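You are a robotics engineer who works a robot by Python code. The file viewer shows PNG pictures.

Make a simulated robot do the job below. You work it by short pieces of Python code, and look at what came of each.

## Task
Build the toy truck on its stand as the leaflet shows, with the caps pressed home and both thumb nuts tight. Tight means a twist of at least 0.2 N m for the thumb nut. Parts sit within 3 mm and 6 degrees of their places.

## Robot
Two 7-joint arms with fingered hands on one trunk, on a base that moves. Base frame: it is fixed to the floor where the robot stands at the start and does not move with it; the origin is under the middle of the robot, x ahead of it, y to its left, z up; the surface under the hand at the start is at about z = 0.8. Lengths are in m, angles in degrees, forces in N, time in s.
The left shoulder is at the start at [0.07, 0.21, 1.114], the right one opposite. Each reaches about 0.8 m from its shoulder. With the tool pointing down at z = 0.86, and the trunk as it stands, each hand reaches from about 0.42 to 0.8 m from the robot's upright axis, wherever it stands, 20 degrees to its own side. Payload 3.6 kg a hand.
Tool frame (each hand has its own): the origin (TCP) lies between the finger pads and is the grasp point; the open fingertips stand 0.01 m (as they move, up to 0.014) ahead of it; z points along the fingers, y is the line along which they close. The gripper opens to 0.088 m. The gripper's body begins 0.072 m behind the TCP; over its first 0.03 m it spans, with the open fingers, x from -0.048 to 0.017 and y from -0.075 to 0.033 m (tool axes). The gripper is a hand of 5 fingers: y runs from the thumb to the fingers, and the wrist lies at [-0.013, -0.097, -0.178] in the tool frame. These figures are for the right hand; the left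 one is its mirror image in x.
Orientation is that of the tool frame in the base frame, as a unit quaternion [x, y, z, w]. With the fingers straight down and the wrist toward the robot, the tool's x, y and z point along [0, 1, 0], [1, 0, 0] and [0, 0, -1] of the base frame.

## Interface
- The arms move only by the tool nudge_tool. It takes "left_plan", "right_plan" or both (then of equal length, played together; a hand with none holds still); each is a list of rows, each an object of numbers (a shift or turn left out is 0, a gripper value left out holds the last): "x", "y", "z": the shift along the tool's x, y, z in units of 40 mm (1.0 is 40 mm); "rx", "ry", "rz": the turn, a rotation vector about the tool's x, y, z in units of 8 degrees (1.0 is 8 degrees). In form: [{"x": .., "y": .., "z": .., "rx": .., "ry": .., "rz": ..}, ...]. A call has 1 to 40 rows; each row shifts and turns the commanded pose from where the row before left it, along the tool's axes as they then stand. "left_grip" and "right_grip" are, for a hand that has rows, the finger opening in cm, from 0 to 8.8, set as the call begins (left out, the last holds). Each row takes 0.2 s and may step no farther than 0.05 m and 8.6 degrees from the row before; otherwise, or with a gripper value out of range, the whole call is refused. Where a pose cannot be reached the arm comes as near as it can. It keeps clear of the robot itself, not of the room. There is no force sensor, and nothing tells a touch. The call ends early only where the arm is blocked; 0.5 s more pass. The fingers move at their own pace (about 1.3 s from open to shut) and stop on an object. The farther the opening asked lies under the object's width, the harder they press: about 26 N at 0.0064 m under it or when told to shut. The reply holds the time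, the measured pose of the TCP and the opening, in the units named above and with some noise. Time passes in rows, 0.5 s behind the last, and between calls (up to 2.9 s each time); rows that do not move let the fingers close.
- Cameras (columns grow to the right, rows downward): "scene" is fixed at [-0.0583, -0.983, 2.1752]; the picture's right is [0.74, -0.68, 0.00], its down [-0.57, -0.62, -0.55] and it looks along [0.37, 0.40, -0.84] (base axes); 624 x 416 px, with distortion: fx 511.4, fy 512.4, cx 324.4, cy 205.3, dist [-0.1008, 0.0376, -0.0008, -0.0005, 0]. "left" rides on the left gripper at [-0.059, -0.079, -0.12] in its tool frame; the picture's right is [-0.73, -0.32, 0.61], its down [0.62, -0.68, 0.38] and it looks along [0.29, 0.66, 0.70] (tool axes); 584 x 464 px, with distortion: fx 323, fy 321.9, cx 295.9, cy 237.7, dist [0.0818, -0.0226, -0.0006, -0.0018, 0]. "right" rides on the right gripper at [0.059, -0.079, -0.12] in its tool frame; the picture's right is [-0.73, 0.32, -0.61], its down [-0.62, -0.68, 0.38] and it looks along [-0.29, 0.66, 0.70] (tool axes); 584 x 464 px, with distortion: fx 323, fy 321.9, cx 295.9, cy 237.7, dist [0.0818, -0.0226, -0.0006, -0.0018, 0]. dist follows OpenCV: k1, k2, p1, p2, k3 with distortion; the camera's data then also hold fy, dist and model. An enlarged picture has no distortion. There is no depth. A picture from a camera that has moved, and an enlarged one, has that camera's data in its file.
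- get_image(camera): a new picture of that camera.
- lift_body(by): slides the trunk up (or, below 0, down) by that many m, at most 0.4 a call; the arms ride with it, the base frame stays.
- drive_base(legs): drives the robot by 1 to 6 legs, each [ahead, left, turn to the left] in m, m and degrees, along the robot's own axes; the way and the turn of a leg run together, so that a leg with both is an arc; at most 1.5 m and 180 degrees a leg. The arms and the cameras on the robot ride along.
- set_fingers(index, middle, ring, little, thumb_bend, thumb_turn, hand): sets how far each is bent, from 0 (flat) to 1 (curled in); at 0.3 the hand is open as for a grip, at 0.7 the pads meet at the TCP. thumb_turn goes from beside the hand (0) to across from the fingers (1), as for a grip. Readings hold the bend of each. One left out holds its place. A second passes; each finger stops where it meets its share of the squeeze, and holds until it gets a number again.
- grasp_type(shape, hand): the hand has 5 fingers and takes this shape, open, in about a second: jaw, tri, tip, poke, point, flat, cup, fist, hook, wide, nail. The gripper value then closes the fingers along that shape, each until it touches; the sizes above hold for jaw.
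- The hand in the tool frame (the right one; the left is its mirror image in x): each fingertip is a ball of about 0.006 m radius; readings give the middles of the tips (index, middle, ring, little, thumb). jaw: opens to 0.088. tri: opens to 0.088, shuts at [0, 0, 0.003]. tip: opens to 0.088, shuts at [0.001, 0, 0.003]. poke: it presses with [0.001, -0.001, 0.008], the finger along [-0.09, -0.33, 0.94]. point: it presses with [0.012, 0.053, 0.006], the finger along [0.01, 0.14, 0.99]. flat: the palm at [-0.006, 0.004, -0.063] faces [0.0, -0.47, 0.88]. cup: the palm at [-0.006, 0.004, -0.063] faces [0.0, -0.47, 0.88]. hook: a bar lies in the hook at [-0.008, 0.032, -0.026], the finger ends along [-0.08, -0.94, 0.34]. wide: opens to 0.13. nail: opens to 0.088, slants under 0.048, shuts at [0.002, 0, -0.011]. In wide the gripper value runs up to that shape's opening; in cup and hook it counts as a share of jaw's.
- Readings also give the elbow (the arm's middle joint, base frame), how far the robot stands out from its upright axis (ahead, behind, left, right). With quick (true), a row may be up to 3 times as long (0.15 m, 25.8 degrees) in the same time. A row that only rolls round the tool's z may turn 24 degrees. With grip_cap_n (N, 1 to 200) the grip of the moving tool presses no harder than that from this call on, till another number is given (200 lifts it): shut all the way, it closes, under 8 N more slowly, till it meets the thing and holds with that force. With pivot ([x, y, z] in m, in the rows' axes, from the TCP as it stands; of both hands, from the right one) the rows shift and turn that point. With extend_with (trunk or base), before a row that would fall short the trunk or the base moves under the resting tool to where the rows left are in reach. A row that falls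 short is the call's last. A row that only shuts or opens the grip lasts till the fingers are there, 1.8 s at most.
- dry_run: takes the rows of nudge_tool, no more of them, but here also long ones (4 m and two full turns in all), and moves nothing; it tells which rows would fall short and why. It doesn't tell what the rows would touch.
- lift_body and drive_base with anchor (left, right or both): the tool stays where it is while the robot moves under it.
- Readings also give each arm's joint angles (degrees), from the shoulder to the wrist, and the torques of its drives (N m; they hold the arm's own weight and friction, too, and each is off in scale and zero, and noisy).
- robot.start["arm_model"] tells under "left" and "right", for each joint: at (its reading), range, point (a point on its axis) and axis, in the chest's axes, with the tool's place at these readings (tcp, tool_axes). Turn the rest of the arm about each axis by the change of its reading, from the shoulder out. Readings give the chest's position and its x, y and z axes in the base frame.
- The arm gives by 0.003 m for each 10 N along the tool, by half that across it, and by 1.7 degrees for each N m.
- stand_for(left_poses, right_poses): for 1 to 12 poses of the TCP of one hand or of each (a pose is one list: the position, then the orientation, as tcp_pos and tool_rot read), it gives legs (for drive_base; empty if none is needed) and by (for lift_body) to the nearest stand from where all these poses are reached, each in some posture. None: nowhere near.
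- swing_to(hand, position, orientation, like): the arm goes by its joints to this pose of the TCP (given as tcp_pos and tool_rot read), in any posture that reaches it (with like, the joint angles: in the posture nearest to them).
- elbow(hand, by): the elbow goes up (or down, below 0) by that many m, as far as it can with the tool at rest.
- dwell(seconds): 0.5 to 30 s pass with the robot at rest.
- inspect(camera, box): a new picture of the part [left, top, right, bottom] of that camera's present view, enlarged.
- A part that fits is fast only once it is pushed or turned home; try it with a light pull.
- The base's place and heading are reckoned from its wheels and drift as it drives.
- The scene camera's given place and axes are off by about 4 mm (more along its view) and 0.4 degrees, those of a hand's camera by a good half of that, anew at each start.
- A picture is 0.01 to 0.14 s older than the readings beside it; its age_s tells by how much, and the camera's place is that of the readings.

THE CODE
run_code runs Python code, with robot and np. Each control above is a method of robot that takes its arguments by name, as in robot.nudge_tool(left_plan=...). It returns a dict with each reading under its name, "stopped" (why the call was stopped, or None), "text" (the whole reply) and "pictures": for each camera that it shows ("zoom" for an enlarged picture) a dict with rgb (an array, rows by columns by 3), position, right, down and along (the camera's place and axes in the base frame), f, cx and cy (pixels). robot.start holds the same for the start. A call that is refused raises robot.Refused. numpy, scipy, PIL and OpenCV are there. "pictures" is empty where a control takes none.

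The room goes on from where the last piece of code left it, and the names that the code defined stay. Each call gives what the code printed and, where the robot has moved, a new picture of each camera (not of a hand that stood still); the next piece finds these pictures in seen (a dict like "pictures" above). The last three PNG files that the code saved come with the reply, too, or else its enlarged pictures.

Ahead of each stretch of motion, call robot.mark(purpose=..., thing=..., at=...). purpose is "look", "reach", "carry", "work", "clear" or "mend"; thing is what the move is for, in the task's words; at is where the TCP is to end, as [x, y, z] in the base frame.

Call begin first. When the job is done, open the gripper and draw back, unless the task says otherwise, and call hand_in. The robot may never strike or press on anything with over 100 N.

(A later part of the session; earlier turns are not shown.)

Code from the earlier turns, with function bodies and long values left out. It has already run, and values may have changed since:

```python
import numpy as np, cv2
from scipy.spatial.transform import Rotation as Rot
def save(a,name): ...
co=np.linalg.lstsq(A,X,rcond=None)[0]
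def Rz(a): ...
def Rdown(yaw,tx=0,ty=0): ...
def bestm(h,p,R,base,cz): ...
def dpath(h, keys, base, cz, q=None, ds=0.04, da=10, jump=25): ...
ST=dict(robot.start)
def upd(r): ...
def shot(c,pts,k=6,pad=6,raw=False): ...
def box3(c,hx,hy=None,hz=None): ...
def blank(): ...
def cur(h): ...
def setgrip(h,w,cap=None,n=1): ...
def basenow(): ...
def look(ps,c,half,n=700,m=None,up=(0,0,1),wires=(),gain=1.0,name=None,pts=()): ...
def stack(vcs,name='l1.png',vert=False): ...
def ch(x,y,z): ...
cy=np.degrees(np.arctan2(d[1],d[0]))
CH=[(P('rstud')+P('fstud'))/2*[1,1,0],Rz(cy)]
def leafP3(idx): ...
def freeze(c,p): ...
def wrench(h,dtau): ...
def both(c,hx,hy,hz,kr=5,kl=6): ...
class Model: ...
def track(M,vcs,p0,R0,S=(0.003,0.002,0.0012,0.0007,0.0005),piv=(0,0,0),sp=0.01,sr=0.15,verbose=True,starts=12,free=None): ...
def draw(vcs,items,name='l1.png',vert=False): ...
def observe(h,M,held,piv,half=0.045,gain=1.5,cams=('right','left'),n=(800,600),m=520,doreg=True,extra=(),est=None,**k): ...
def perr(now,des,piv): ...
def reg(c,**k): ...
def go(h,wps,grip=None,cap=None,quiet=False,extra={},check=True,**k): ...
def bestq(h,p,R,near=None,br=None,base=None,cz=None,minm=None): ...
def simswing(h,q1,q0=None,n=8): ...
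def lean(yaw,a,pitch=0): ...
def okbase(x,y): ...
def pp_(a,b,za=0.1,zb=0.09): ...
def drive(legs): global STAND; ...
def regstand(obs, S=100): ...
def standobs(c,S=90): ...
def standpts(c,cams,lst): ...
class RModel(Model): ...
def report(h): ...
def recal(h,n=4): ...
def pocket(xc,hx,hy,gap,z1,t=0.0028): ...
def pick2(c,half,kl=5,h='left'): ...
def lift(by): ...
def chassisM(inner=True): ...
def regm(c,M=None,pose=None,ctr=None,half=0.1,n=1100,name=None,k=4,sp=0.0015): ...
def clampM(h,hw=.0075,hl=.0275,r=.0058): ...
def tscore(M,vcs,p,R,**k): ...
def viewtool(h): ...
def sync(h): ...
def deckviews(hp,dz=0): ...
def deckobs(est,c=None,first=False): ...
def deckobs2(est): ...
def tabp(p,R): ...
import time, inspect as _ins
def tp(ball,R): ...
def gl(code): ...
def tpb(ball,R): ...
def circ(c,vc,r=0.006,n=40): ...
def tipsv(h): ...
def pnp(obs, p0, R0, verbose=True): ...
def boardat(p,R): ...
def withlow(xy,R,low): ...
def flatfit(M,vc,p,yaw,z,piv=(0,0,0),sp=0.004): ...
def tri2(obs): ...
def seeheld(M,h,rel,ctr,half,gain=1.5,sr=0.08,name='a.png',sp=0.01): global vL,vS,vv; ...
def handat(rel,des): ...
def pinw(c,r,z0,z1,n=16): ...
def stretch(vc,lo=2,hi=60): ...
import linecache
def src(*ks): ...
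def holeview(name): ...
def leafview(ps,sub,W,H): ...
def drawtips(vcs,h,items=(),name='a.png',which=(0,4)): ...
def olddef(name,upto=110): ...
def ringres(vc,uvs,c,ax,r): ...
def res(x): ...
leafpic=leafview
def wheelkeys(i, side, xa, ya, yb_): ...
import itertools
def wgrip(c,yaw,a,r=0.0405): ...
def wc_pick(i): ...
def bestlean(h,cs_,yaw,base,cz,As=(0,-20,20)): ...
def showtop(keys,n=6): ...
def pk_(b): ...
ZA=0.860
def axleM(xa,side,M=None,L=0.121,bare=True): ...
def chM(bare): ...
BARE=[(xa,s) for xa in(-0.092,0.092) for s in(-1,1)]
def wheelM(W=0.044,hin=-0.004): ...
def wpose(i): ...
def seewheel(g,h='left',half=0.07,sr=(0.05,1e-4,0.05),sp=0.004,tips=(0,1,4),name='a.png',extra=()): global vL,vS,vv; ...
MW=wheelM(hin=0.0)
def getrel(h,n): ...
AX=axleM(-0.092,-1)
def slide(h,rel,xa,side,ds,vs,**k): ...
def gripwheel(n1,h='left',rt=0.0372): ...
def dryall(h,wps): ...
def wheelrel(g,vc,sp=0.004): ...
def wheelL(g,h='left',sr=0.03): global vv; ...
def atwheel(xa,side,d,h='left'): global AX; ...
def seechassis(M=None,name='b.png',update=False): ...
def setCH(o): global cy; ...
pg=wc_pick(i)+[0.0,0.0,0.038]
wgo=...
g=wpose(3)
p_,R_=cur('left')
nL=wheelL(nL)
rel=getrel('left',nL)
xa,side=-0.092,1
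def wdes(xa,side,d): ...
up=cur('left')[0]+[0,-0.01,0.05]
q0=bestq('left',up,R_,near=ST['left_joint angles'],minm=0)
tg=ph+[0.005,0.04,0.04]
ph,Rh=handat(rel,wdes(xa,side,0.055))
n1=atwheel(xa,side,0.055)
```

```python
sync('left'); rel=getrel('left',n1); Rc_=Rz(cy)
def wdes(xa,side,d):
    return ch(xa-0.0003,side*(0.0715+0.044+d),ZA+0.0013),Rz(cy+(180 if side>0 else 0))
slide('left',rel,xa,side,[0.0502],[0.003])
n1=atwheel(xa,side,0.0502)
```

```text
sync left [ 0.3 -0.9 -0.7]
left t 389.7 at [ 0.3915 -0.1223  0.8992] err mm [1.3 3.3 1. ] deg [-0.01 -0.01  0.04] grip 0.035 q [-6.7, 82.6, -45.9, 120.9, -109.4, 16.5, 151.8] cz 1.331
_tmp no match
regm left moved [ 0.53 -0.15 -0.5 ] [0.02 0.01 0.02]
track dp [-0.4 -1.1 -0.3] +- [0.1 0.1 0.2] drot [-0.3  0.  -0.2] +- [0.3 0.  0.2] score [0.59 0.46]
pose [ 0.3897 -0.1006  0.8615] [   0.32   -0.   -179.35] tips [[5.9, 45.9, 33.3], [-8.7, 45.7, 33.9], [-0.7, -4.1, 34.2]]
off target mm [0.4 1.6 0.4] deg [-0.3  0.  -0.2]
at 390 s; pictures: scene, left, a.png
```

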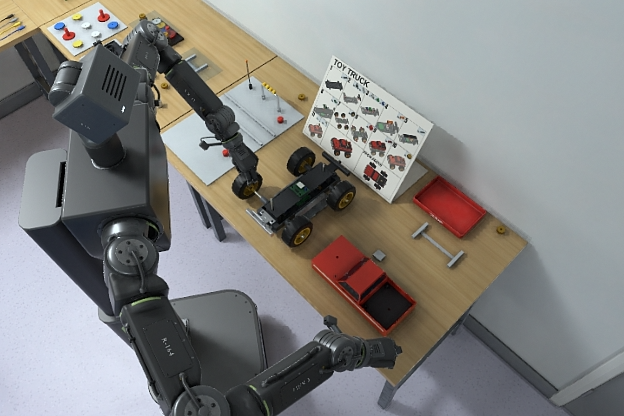

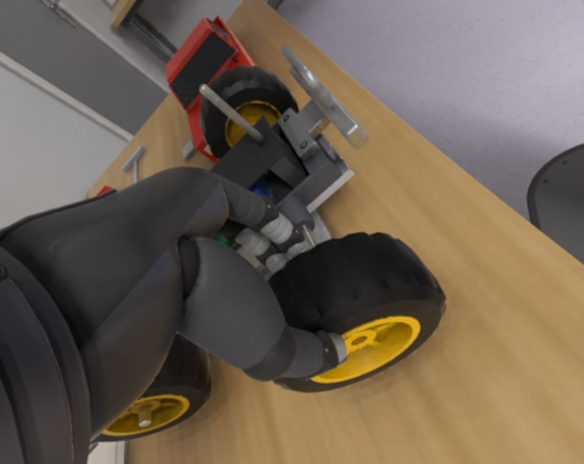

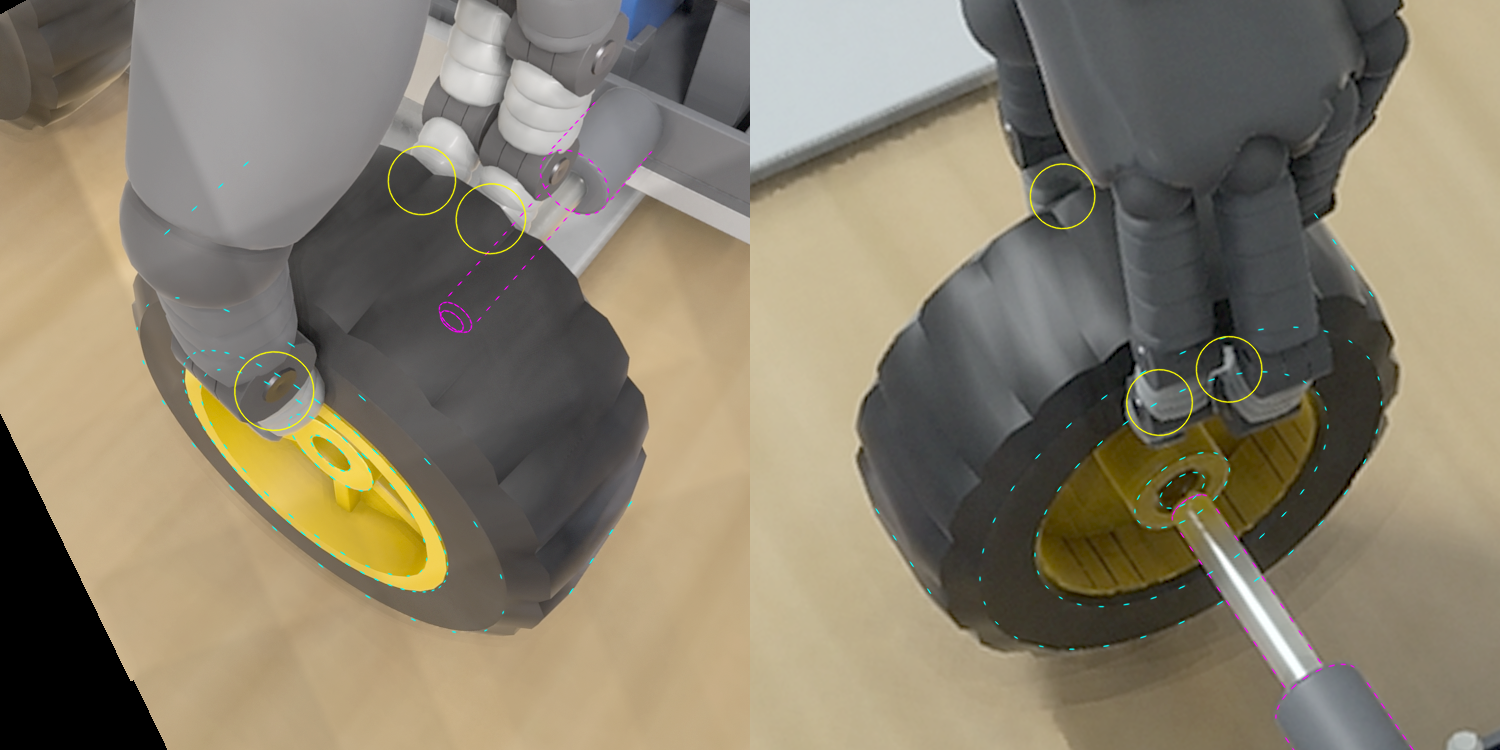

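```python
p_,R_=cur('left')
go('left',[(p_+Rc_@np.array([-0.0003,-0.008,-0.0002]),R_,0.003)])
n1=atwheel(xa,side,0.044)
```

```text
left t 391.0 at [ 0.3909 -0.1306  0.8982] err mm [0.9 3.  0.2] deg [ 0.1  -0.    0.04] grip 0.035 q [-6.3, 80.9, -45.0, 121.2, -112.4, 18.7, 154.6] cz 1.3317
_tmp no match
regm left moved [-0.58 -0.8  -0.18] [ 0.04 -0.02 -0.01]
track dp [-0.5  0.5 -0.6] +- [0.1 0.1 0.2] drot [ 0.7  0.  -0.2] +- [0.3 0.  0.2] score [0.6  0.44]
pose [ 0.389  -0.1072  0.8617] [  -0.71    0.01 -179.35] tips [[5.6, 45.3, 33.5], [-8.7, 45.1, 34.9], [-0.6, -4.7, 34.7]]
off target mm [-0.5  1.3 -0.2] deg [ 0.7  0.  -0.2]
at 391 s; pictures: scene, left, a.png
```

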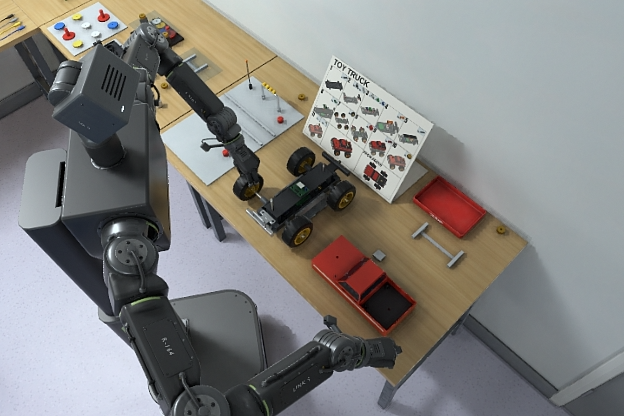

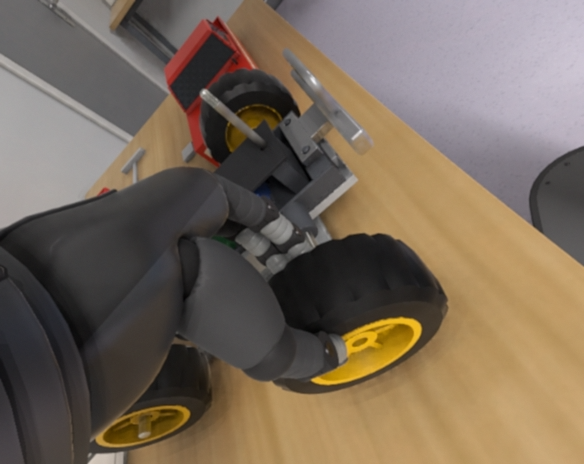

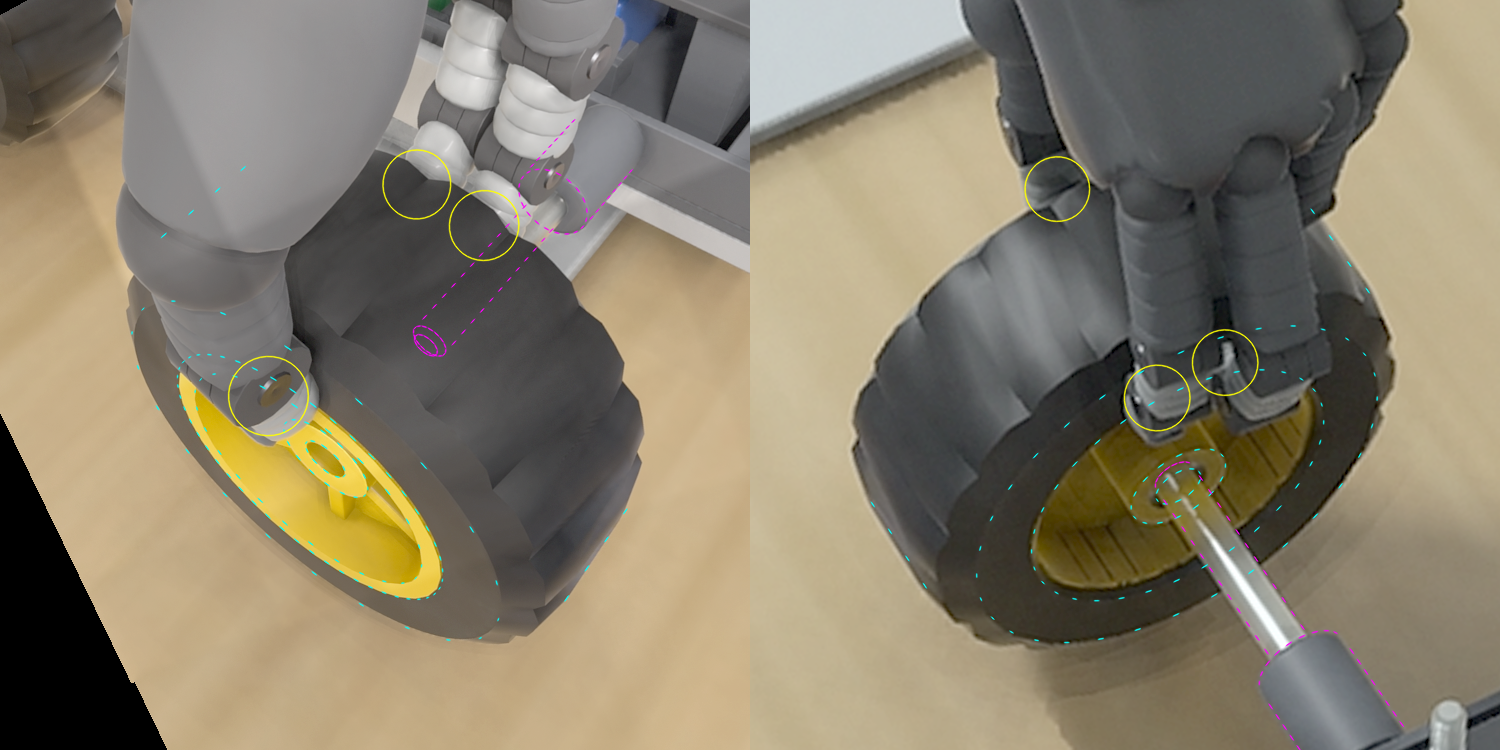

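```python
o=seechassis(name='b.png')
X=ch(xa,0.119,ZA); s_=shot('scene',box3(X,0.015,0.015,0.015))
a_=look(s_,X,0.014,600,gain=1.8); stretch(a_,1,97)
b_=look(s_,X,0.014,600,gain=1.8); draw([b_],[(MW,*n1),(AX,*o)]); 
stack([a_,b_],'b.png'); blank()
```

```text
track dp [-0.1 -0.3  0. ] +- [0.1 0.1 0. ] drot [-0.   0.   0.1] +- [0. 0. 0.] score [0.59]
at 391 s; pictures: b.png, l1.png
```

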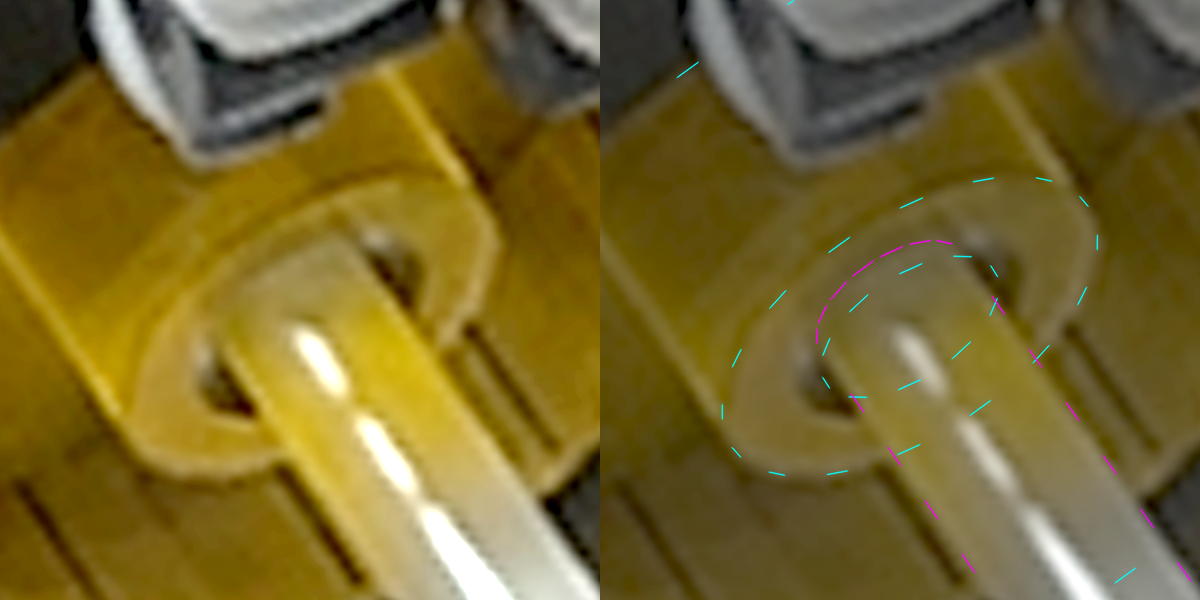

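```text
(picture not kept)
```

```python
setCH(o)
p_,R_=cur('left')
go('left',[(p_+Rc_@np.array([0.0002,-0.004,0.0003]),R_,0.003)])
n1=atwheel(xa,side,0.040)
```

```text
CH [ 0.4839 -0.2668  0.    ] 1.0093971305939509
left t 392.1 at [ 0.3908 -0.1338  0.8997] err mm [0.5 3.8 1.4] deg [ 0.33 -0.    0.04] grip 0.0355 q [-6.1, 80.1, -44.6, 121.2, -113.5, 19.8, 155.5] cz 1.3319
_tmp no match
regm left moved [-0.83  0.3  -1.14] [ 0.01 -0.01  0.01]
track dp [-0.5  3.   0.5] +- [0.1 0.1 0.2] drot [ 1.6  0.  -1.8] +- [0.3 0.  0.2] score [0.58 0.42]
pose [ 0.3897 -0.1078  0.8628] [ -1.58  -0.   179.11] tips [[5.4, 45.8, 34.1], [-9.5, 46.4, 34.5], [-2.2, -3.0, 33.7]]
off target mm [-0.6  5.2  0.3] deg [ 1.6  0.  -1.9]
at 392 s; pictures: scene, a.png
```

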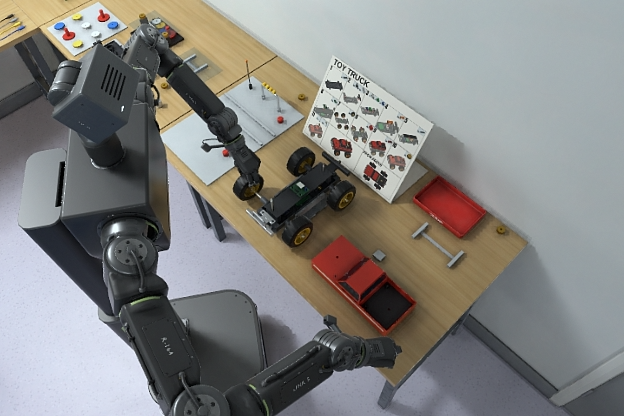

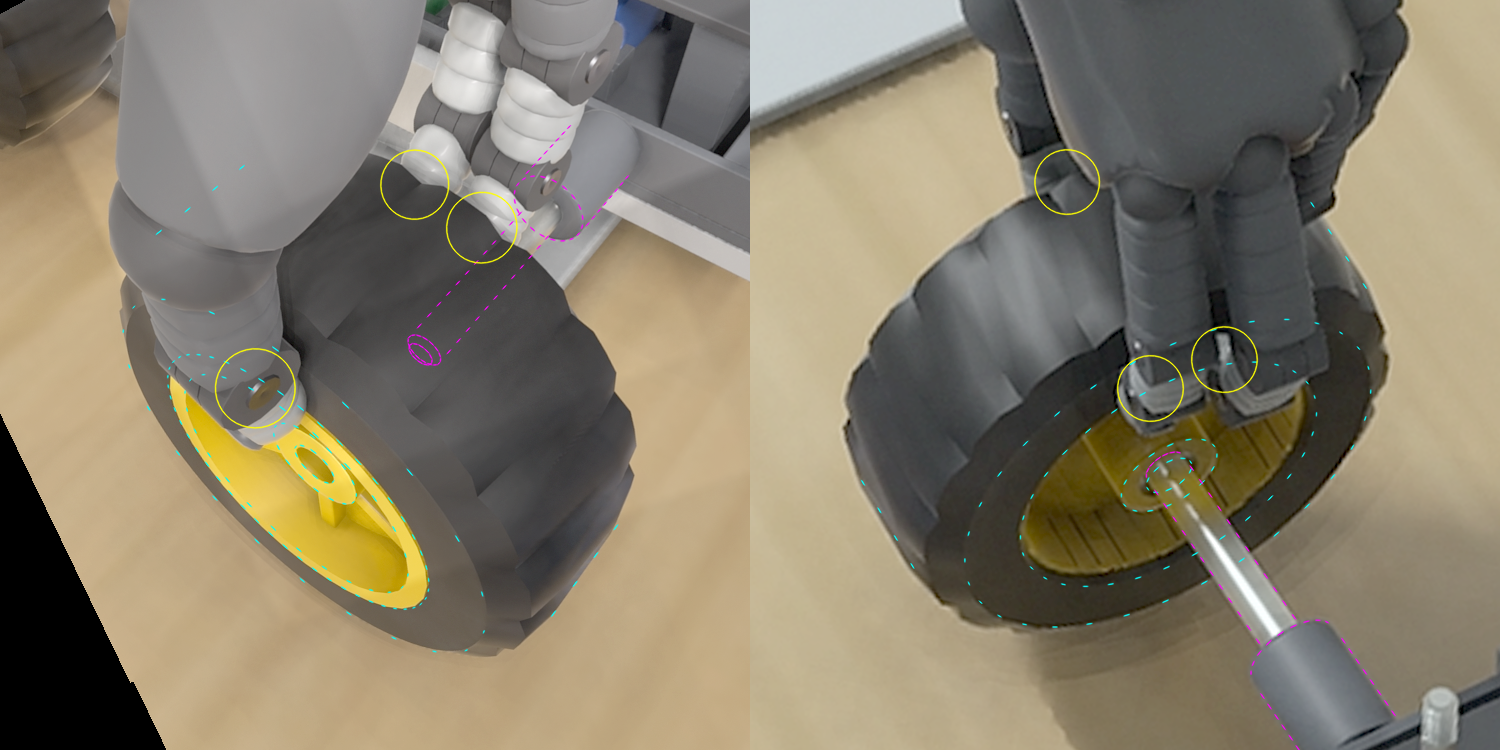

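```python
p_,R_=cur('left')
go('left',[(p_+Rc_@np.array([0,0.0095,0.0003]),R_,0.005),(p_+Rc_@np.array([0,0.0095,0.001]),R_,0.001),(p_+Rc_@np.array([0,0.001,0.001]),R_,0.003)],win=1.5)
n1=atwheel(xa,side,0.041)
```

```text
left t 394.2 at [ 0.391  -0.1346  0.8999] err mm [0.7 2.  0.6] deg [-0.01 -0.    0.16] grip 0.0345 q [-6.3, 80.3, -44.5, 121.3, -113.3, 19.3, 155.3] cz 1.3319
_tmp no match
regm left moved [-1.04 -1.07 -0.04] [ 0.03 -0.01  0.01]
track dp [-0.9 -0.6  0.4] +- [0.1 0.1 0.2] drot [-0.4  0.  -0.2] +- [0.3 0.  0.3] score [0.58 0.4 ]
pose [ 0.3881 -0.1126  0.862 ] [   0.37   -0.   -179.32] tips [[4.6, 44.9, 32.7], [-8.7, 46.1, 34.1], [-0.6, -4.2, 33.4]]
off target mm [-1.  -0.6  1. ] deg [-0.4 -0.  -0.3]
at 394 s; pictures: scene, a.png
```

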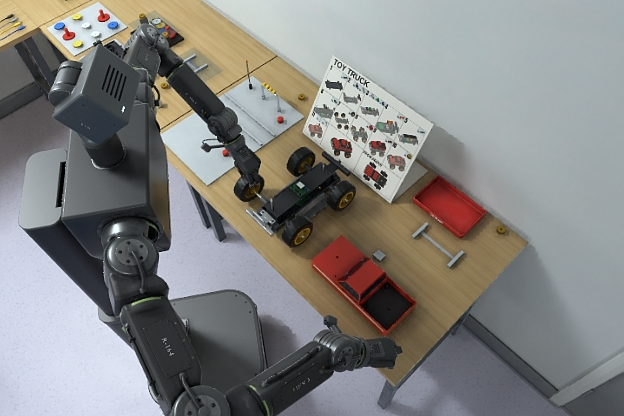

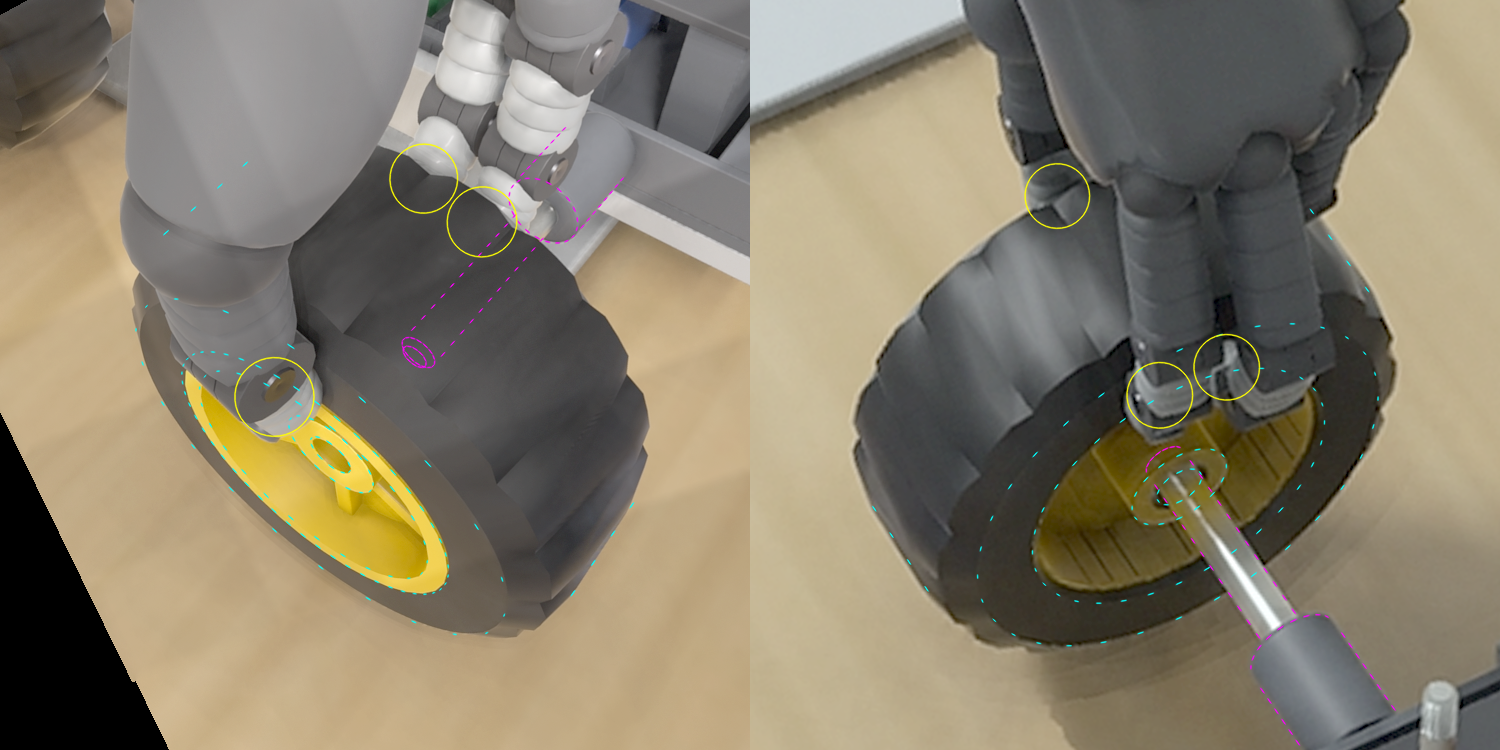

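```python
p_,R_=cur('left')
go('left',[(p_+Rc_@np.array([0.0002,-0.034,0]),R_,0.01),(p_+Rc_@np.array([0.0002,-0.0418,0]),R_,0.004)])
n1=atwheel(xa,side,0.0)
X=ch(xa,side*0.11,ZA); a_=look(shot('left',box3(X,0.02,0.02,0.02)),X,0.02,600,gain=1.3); draw([a_],[(MW,*n1),(AX,*CH)],'b.png')
```

```text
left t 395.9 at [ 0.3915 -0.1749  0.8989] err mm [ 0.4  3.5 -0.4] deg [-0.01 -0.01  0.04] grip 0.0348 q [-3.0, 71.6, -42.2, 121.5, -120.9, 29.4, 161.4] cz 1.3319
_tmp no match
regm left moved [-0.43 -0.6  -1.56] [ 0.04 -0.03 -0.02]
track dp [-0.9  0.1  1.8] +- [0.1 0.1 0.3] drot [-0.5  0.  -0.7] +- [0.3 0.  0.3] score [0.49 0.41]
pose [ 0.3895 -0.1545  0.8632] [   0.5    -0.   -179.79] tips [[4.5, 45.7, 31.2], [-8.7, 46.5, 32.0], [-0.4, -3.5, 32.0]]
off target mm [-0.6 -1.5  2.3] deg [-0.5 -0.  -0.8]
at 396 s; pictures: scene, left, a.png, b.png
```

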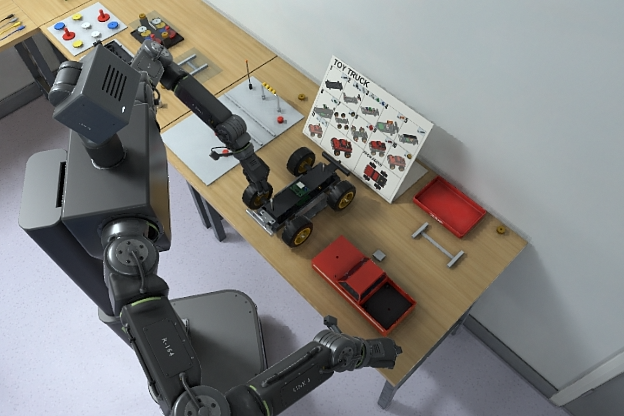

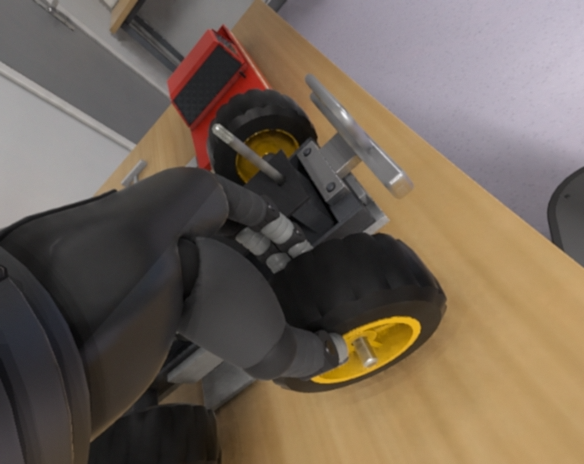

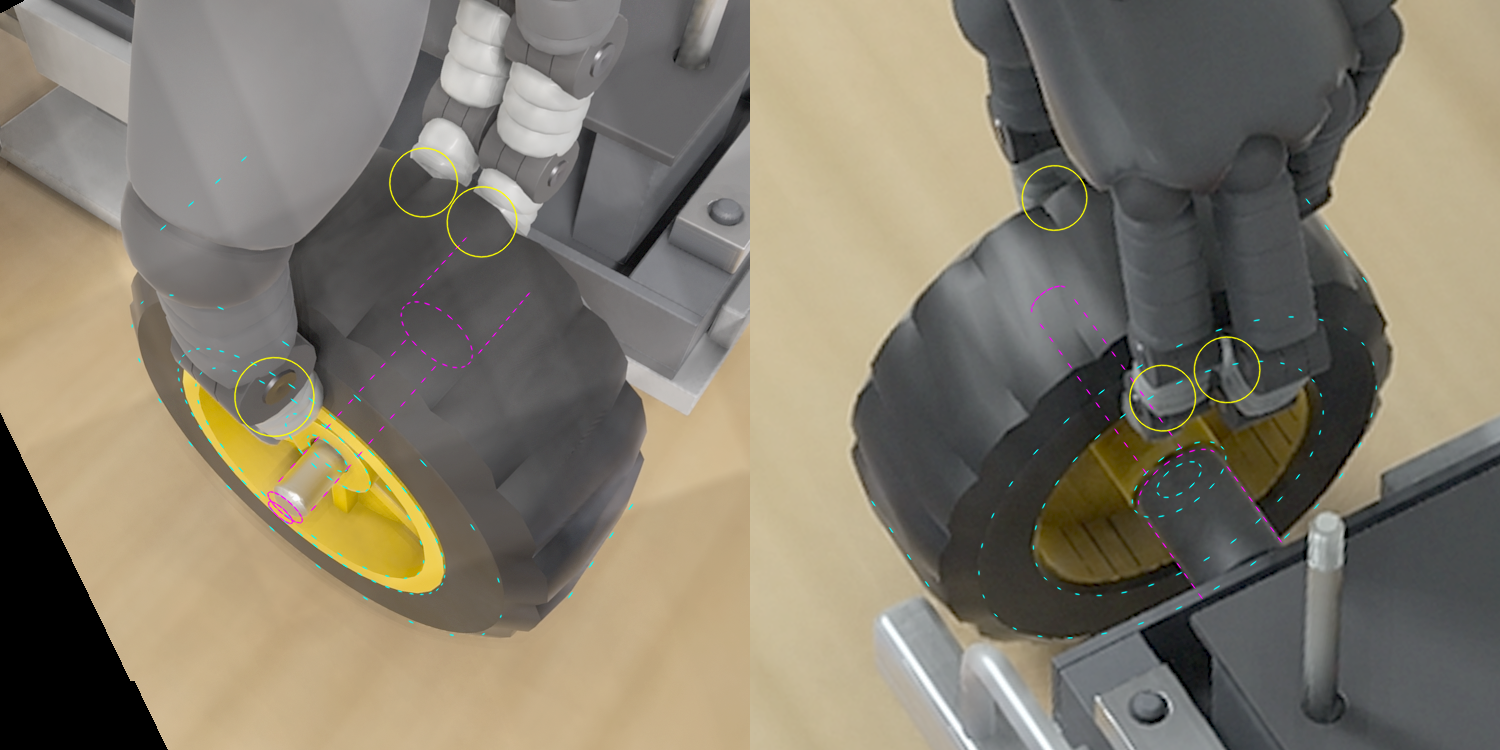

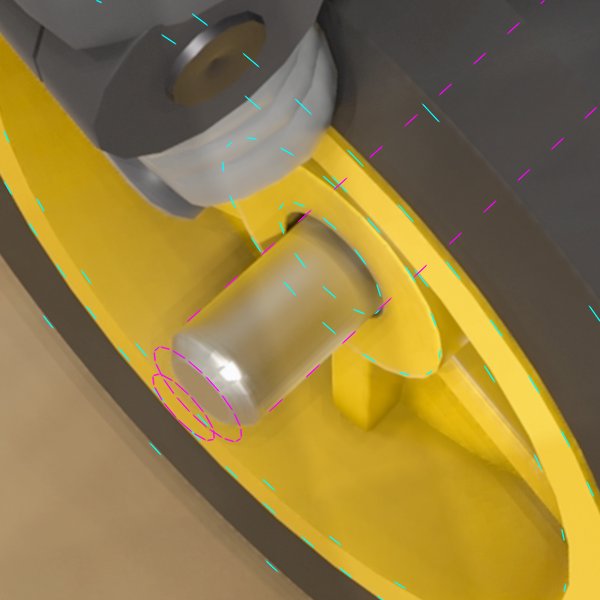

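```python
def Rcap(d,u,al,s):
    d=np.array(d,float); u=np.array(u,float); a=np.radians(al)
    z=np.cos(a)*d-np.sin(a)*u; y=s*np.cross(d,u); return np.stack([np.cross(y,z),y,z],1)
def Rplace(side,al,phi,s):
    f=np.radians(phi); return Rz(cy)@Rcap((0,-side,0),(-np.sin(f),0,np.cos(f)),al,s)
def Rpick(al,az,s):
    f=np.radians(az); return Rcap((0,0,-1),(np.cos(f),np.sin(f),0),al,s)
CAPS=[np.array([0.4689,0.1587]),np.array([0.4856,0.1106]),np.array([0.4337,0.0627]),np.array([0.666,0.05])]
for s in(1,-1):
    R=Rplace(1,45,0,s); print('s',s,'toolx',R[:,0].round(2),'tooly',R[:,1].round(2),'camL',(R@[-0.059,-0.079,-0.12]).round(3),'camR',(R@[0.059,-0.079,-0.12]).round(3))
def capscan(h,base,cz,al=45):
    for s in(1,-1):
        for side in(1,-1):
            print(' ',h,'s',s,'side',side,[[ (phi,round(float(bestm(h,ch(xa,side*0.135,0.862),Rplace(side,al,phi,s),base,cz)))) for phi in(-30,0,30,60)] for xa in(-0.092,0.092)])
        for c in CAPS:
            m=[(round(float(bestm(h,np.r_[c,0.82],Rpick(al,az,s),base,cz))),az) for az in range(-180,180,30)]
            print('    pick',c,[x for x in m if x[0]>12])
base,cz=basenow(); print('present'); capscan('left',base,cz)
blank()
```

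```text
s 1 toolx [ 0.01 -0.71  0.71] tooly [-1.   -0.02  0.  ] camL [0.077 0.128 0.043] camR [0.078 0.045 0.127]
s -1 toolx [-0.01  0.71 -0.71] tooly [1.   0.02 0.  ] camL [-0.08   0.042  0.127] camR [-0.081  0.125  0.043]
present
  left s 1 side 1 [[(-30, -4), (0, 31), (30, 32), (60, 24)], [(-30, -99), (0, -10), (30, 37), (60, 52)]]
  left s 1 side -1 [[(-30, 0), (0, -9), (30, -99), (60, -99)], [(-30, -99), (0, -99), (30, -99), (60, -99)]]
    pick [0.4689 0.1587] [(29, -180), (17, -150), (19, -120), (17, -90), (29, 90), (35, 120), (29, 150)]
    pick [0.4856 0.1106] [(28, -180), (14, -150), (16, -120), (13, -90), (34, 90), (34, 120), (29, 150)]
    pick [0.4337 0.0627] [(24, -180), (18, -90), (26, 60), (33, 90), (28, 120), (22, 150)]
    pick [0.666 0.05 ] [(32, -180), (25, -150), (56, 120), (49, 150)]
  left s -1 side 1 [[(-30, 30), (0, 30), (30, 29), (60, 19)], [(-30, 56), (0, 55), (30, 51), (60, 24)]]
  left s -1 side -1 [[(-30, -99), (0, -99), (30, -99), (60, -2)], [(-30, -99), (0, -99), (30, -99), (60, -99)]]
    pick [0.4689 0.1587] [(28, -180), (31, -150), (29, -120), (33, -90), (20, -60), (23, -30), (17, 0)]
    pick [0.4856 0.1106] [(34, -180), (33, -150), (30, -120), (30, -90), (17, -60), (20, -30), (14, 0), (19, 150)]
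    pick [0.4337 0.0627] [(33, -180), (26, -150), (24, -120), (23, -90), (20, 0), (13, 120), (31, 150)]
    pick [0.666 0.05 ] [(45, -180), (66, -150), (50, -120), (33, -90), (21, -60)]
at 396 s; pictures: l1.png
```

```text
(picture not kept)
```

```python
t0=time.time(); RC=[]
for bx,by,bh,cz in itertools.product([0.0,0.06],[-0.3,-0.2,-0.1,0,0.1],[0,15,30,45],[1.15,1.24,1.33]):
    base=(bx,by,bh); row={}
    row['R-']=min(max((bestm('right',ch(xa,-0.135,0.862),Rplace(-1,45,phi,1),base,cz),phi) for phi in(0,25)) for xa in(-0.092,0.092))
    if row['R-'][0]<8: continue
    pk=[max((bestm('right',np.r_[c,0.82],Rpick(45,az,1),base,cz),az) for az in(90,120,150,180,210)) for c in CAPS]
    row['Rpk']=sorted(pk)[-2]; row['all']=[(round(float(m)),az) for m,az in pk]
    row['L+']=min(max((bestm('left',ch(xa,0.135,0.862),Rplace(1,45,phi,-1),base,cz),phi) for phi in(0,25)) for xa in(-0.092,0.092))
    RC.append((base,cz,row))
print(time.time()-t0, Rplace(-1,45,0,1).round(2))
for keys in(['R-','Rpk'],['R-','Rpk','L+']):
    for r_ in sorted(RC,key=lambda r:-min(r[2][k][0] for k in keys))[:8]: print(r_[0],r_[1],{k:(round(float(v[0])),v[1]) if k!='all' else v for k,v in r_[2].items()})
    print()
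blank()
```

```text
5.807098627090454 [[-0.01  1.   -0.01]
 [ 0.71  0.02  0.71]
 [ 0.71  0.   -0.71]]
(0.06, -0.1, 15) 1.33 {'R-': (40, 0), 'Rpk': (38, 210), 'all': [(30, 210), (38, 210), (48, 210), (32, 180)], 'L+': (29, 0)}
(0.0, 0, 0) 1.15 {'R-': (40, 25), 'Rpk': (38, 210), 'all': [(38, 210), (46, 210), (33, 210), (36, 180)], 'L+': (25, 25)}
(0.06, 0, 0) 1.15 {'R-': (38, 0), 'Rpk': (39, 210), 'all': [(39, 210), (36, 210), (22, 210), (44, 180)], 'L+': (19, 25)}
(0.06, 0, 0) 1.24 {'R-': (40, 0), 'Rpk': (38, 180), 'all': [(38, 210), (45, 210), (36, 210), (38, 180)], 'L+': (35, 25)}
(0.0, -0.1, 15) 1.24 {'R-': (37, 0), 'Rpk': (43, 210), 'all': [(35, 210), (43, 210), (45, 210), (36, 180)], 'L+': (30, 25)}
(0.0, -0.1, 15) 1.33 {'R-': (46, 0), 'Rpk': (35, 210), 'all': [(26, 210), (35, 210), (46, 210), (-99, 210)], 'L+': (16, 0)}
(0.0, 0, 15) 1.15 {'R-': (34, 0), 'Rpk': (37, 210), 'all': [(37, 210), (35, 210), (21, 210), (57, 180)], 'L+': (19, 25)}
(0.0, -0.2, 30) 1.33 {'R-': (33, 0), 'Rpk': (36, 210), 'all': [(25, 210), (36, 210), (46, 210), (-99, 210)], 'L+': (-99, 25)}

(0.06, 0, 0) 1.24 {'R-': (40, 0), 'Rpk': (38, 180), 'all': [(38, 210), (45, 210), (36, 210), (38, 180)], 'L+': (35, 25)}
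(0.06, -0.1, 15) 1.24 {'R-': (32, 0), 'Rpk': (44, 210), 'all': [(36, 210), (45, 210), (36, 210), (44, 210)], 'L+': (31, 25)}
(0.0, 0, 0) 1.24 {'R-': (30, 0), 'Rpk': (41, 210), 'all': [(34, 210), (41, 210), (47, 210), (27, 180)], 'L+': (34, 0)}
(0.0, -0.1, 15) 1.24 {'R-': (37, 0), 'Rpk': (43, 210), 'all': [(35, 210), (43, 210), (45, 210), (36, 180)], 'L+': (30, 25)}
(0.06, -0.1, 15) 1.33 {'R-': (40, 0), 'Rpk': (38, 210), 'all': [(30, 210), (38, 210), (48, 210), (32, 180)], 'L+': (29, 0)}
(0.06, 0, 0) 1.33 {'R-': (28, 0), 'Rpk': (39, 210), 'all': [(32, 210), (39, 210), (50, 210), (26, 180)], 'L+': (33, 0)}
(0.06, 0, 15) 1.15 {'R-': (30, 0), 'Rpk': (27, 210), 'all': [(27, 210), (24, 210), (15, 150), (56, 210)], 'L+': (25, 25)}
(0.0, 0, 0) 1.15 {'R-': (40, 25), 'Rpk': (38, 210), 'all': [(38, 210), (46, 210), (33, 210), (36, 180)], 'L+': (25, 25)}
at 396 s; pictures: l1.png
```

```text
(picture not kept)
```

```python
def capkeys(c,az,s,side,xa,phi,al=45):
    Rk=Rpick(al,az,s); Rp=Rplace(side,al,phi,s); pk=np.r_[c,0.8143]-Rk[:,2]*0.004; pl=ch(xa,side*0.135,0.861)-Rp[:,2]*0.004
    from scipy.spatial.transform import Slerp
    S=Slerp([0,1],Rot.from_matrix([Rk,Rp])); ks=[(pk+[0,0,0.04],Rk),(pk,Rk),(pk+[0,0,0.03],Rk)]
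    if side>0: ks+=[((pk+pl)/2+[0,0.01,0.06],S(0.55).as_matrix()),(pl+[0,0.025,0.01],Rp)]
    else: ks+=[(np.array([0.49,-0.12,0.97]),S(0.4).as_matrix()),(np.array([0.49,-0.36,0.97]),S(0.85).as_matrix()),(pl+[0,-0.02,0.06],Rp)]
    return ks+[(pl,Rp),(pl+[0,-side*0.015,0],Rp)],np.degrees(Rot.from_matrix(Rk.T@Rp).magnitude())
for base,cz in [((0.03,-0.08,12),1.26),((0.03,-0.08,12),1.33),((0.04,-0.1,15),1.29)]:
    print(base,cz)
    for h,s,side,ci,xa in [('left',-1,1,0,-0.092),('left',-1,1,1,0.092),('left',-1,1,3,0.092),('right',1,-1,2,-0.092),('right',1,-1,1,0.092),('right',1,-1,3,0.092)]:
        o=[]
        for az in ((-180,-150,-120,-90) if h=='left' else (120,150,180,210)):
            ks,ang=capkeys(CAPS[ci],az,s,side,xa,15); o.append((az,round(float(dpath(h,ks,base,cz)[0])),round(ang)))
        print('  ',h,ci,xa,o)
blank()
```

```text
(0.03, -0.08, 12) 1.26
   left 0 -0.092 [(-180, 26, 112), (-150, 21, 99), (-120, 17, 91), (-90, 10, 91)]
   left 1 0.092 [(-180, 32, 112), (-150, 32, 99), (-120, 19, 91), (-90, 9, 91)]
   left 3 0.092 [(-180, 32, 112), (-150, 32, 99), (-120, 20, 91), (-90, -99, 91)]
   right 2 -0.092 [(120, 1, 91), (150, 6, 98), (180, 11, 111), (210, 20, 128)]
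   right 1 0.092 [(120, -2, 91), (150, 6, 98), (180, 11, 111), (210, 20, 128)]
   right 3 0.092 [(120, -99, 91), (150, 6, 98), (180, 11, 111), (210, 20, 128)]
(0.03, -0.08, 12) 1.33
   left 0 -0.092 [(-180, 38, 112), (-150, 33, 99), (-120, 31, 91), (-90, 17, 91)]
   left 1 0.092 [(-180, 25, 112), (-150, 24, 99), (-120, 24, 91), (-90, 14, 91)]
   left 3 0.092 [(-180, -99, 112), (-150, 21, 99), (-120, -99, 91), (-90, -99, 91)]
   right 2 -0.092 [(120, 4, 91), (150, 16, 98), (180, 21, 111), (210, 25, 128)]
   right 1 0.092 [(120, -9, 91), (150, 16, 98), (180, 21, 111), (210, 30, 128)]
   right 3 0.092 [(120, -99, 91), (150, -99, 98), (180, 21, 111), (210, -99, 128)]
(0.04, -0.1, 15) 1.29
   left 0 -0.092 [(-180, 31, 112), (-150, 26, 99), (-120, 23, 91), (-90, 15, 91)]
   left 1 0.092 [(-180, 30, 112), (-150, 30, 99), (-120, 24, 91), (-90, 12, 91)]
   left 3 0.092 [(-180, 25, 112), (-150, 30, 99), (-120, 15, 91), (-90, -99, 91)]
   right 2 -0.092 [(120, 1, 91), (150, 7, 98), (180, 12, 111), (210, 20, 128)]
   right 1 0.092 [(120, -2, 91), (150, 7, 98), (180, 12, 111), (210, 20, 128)]
   right 3 0.092 [(120, -99, 91), (150, 7, 98), (180, 12, 111), (210, 20, 128)]
at 396 s; pictures: l1.png
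```

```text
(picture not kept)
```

```python
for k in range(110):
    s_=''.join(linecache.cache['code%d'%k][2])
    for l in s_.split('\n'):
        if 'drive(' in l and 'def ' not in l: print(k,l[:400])
print(ST['robot x, y, heading'])
p_,R_=cur('left')
robot.mark(purpose='clear',thing='wheel',at=[float(v) for v in p_+[0.04,0.04,0.07]])
setgrip('left',0.058)
dryall('left',[(p_+[0,0,0.03],R_,0.018),(p_+[0.06,0.0,0.08],R_,0.03)])
blank()
```

```text
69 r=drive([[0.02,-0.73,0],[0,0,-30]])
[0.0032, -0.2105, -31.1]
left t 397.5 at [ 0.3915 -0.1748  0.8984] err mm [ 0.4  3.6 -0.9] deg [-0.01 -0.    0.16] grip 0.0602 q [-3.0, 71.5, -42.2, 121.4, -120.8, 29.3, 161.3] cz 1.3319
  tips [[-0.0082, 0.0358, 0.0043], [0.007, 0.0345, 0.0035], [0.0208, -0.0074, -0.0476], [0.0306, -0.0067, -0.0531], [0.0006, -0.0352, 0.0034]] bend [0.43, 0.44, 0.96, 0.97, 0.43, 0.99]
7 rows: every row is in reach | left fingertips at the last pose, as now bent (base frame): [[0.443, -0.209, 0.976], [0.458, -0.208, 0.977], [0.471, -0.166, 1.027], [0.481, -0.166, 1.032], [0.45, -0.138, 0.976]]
at 398 s; pictures: scene, left, l1.png
```

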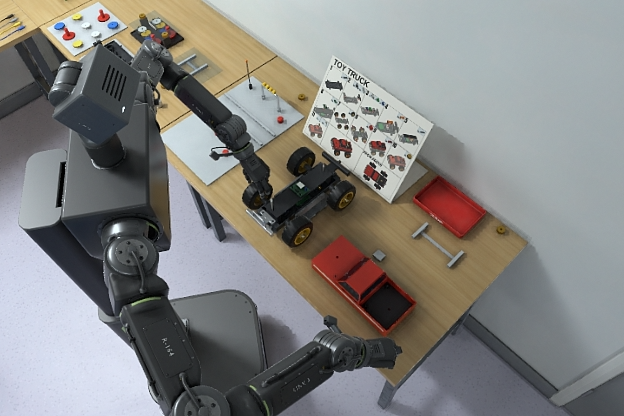

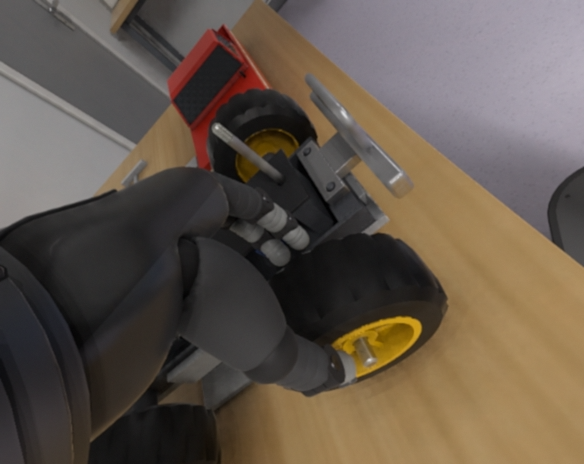

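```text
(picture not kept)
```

```python
robot.mark(purpose='clear',thing='wheel',at=[float(v) for v in p_+[0.07,-0.02,0.085]])
go('left',[(p_+[0,0,0.03],R_,0.018),(p_+[0.07,-0.02,0.085],R_,0.03)])
BARE.remove((-0.092,1)); MC3=chM(BARE)
def arcto(x,y,hd):
    b0,_=basenow(); th=np.radians(hd-b0[2]); k=np.sinc(th/2/np.pi)
    v=Rz(-(b0[2]+np.degrees(th)/2))@np.array([x-b0[0],y-b0[1],0])/k
    return [[float(v[0]),float(v[1]),float(np.degrees(th))]]
lg=arcto(0.03,-0.08,12); print(lg)
robot.mark(purpose='reach',thing='cap',at=[0.469,0.159,0.817])
drive(lg)
upd(robot.grasp_type(shape='tip',hand='left'))
print(basenow(),cur('left')[0],cur('right')[0],ST['left_joint angles'])
```

```text
left t 399.4 at [ 0.4617 -0.1974  0.985 ] err mm [0.6 1.  0.7] deg [-0.02  0.11  0.04] grip 0.06 q [10.2, 73.4, -35.3, 120.8, -101.7, 43.4, 154.4] cz 1.3319
[[0.002434570543373683, 0.1404192524507564, 43.1]]
base [0.0267, -0.0726, 11.8] cz 1.3317 []
((np.float64(0.027996785103242005), np.float64(-0.07685105508704182), 11.8), 1.332) [0.3537 0.2482 0.985 ] [ 0.6286 -0.3351  1.0228] [10.1, 73.4, -35.3, 120.8, -101.8, 43.4, 154.5]
at 403 s; pictures: scene, right, left
```

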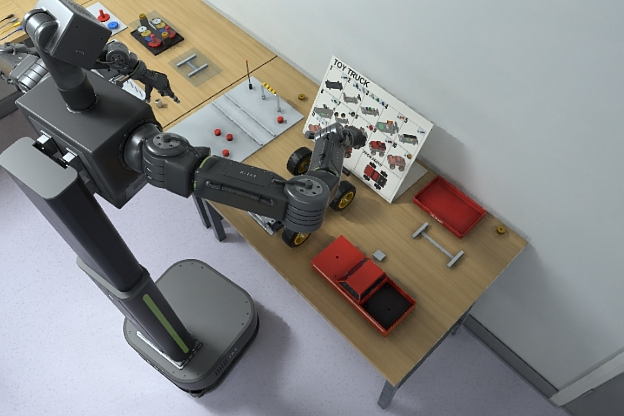

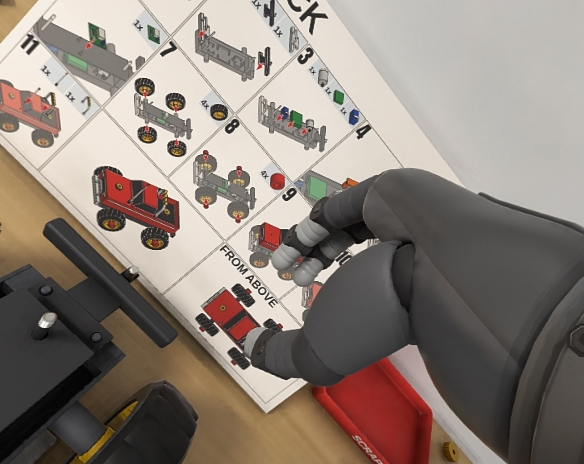

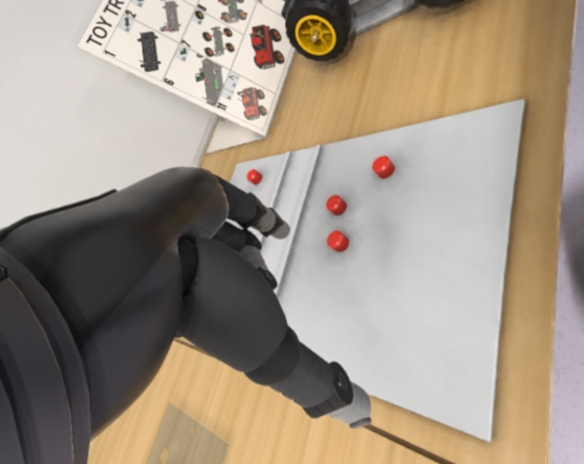

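```python
standobs('right'); standobs('left')
Pl=lambda u,v:co[0]+u*1400*co[1]+v*1000*co[2]
sub=(0.0,0.68,0.6,1.0)
Tq=shot('right',[Pl(u,v) for u in(0,0.3,0.6,1) for v in(0.66,1)],k=4)
save(leafpic(Tq,(0.0,0.68,0.21,0.98),900,920),'a.png'); save(leafpic(Tq,(0.27,0.68,0.55,0.98),1200,920),'b.png'); save(leafpic(Tq,(0.62,0.70,0.95,0.99),1400,880),'c.png')
```

```text
_tmp 185 leaflet points
stand 4 [2.76 0.76 0.7 ] +- [0.88 0.96 0.11] cost 2.2
_tmp 126 leaflet points
stand 4 [2.87 1.64 0.64] +- [0.69 0.7  0.08] cost 6.7
at 412 s; pictures: a.png, b.png, c.png
```

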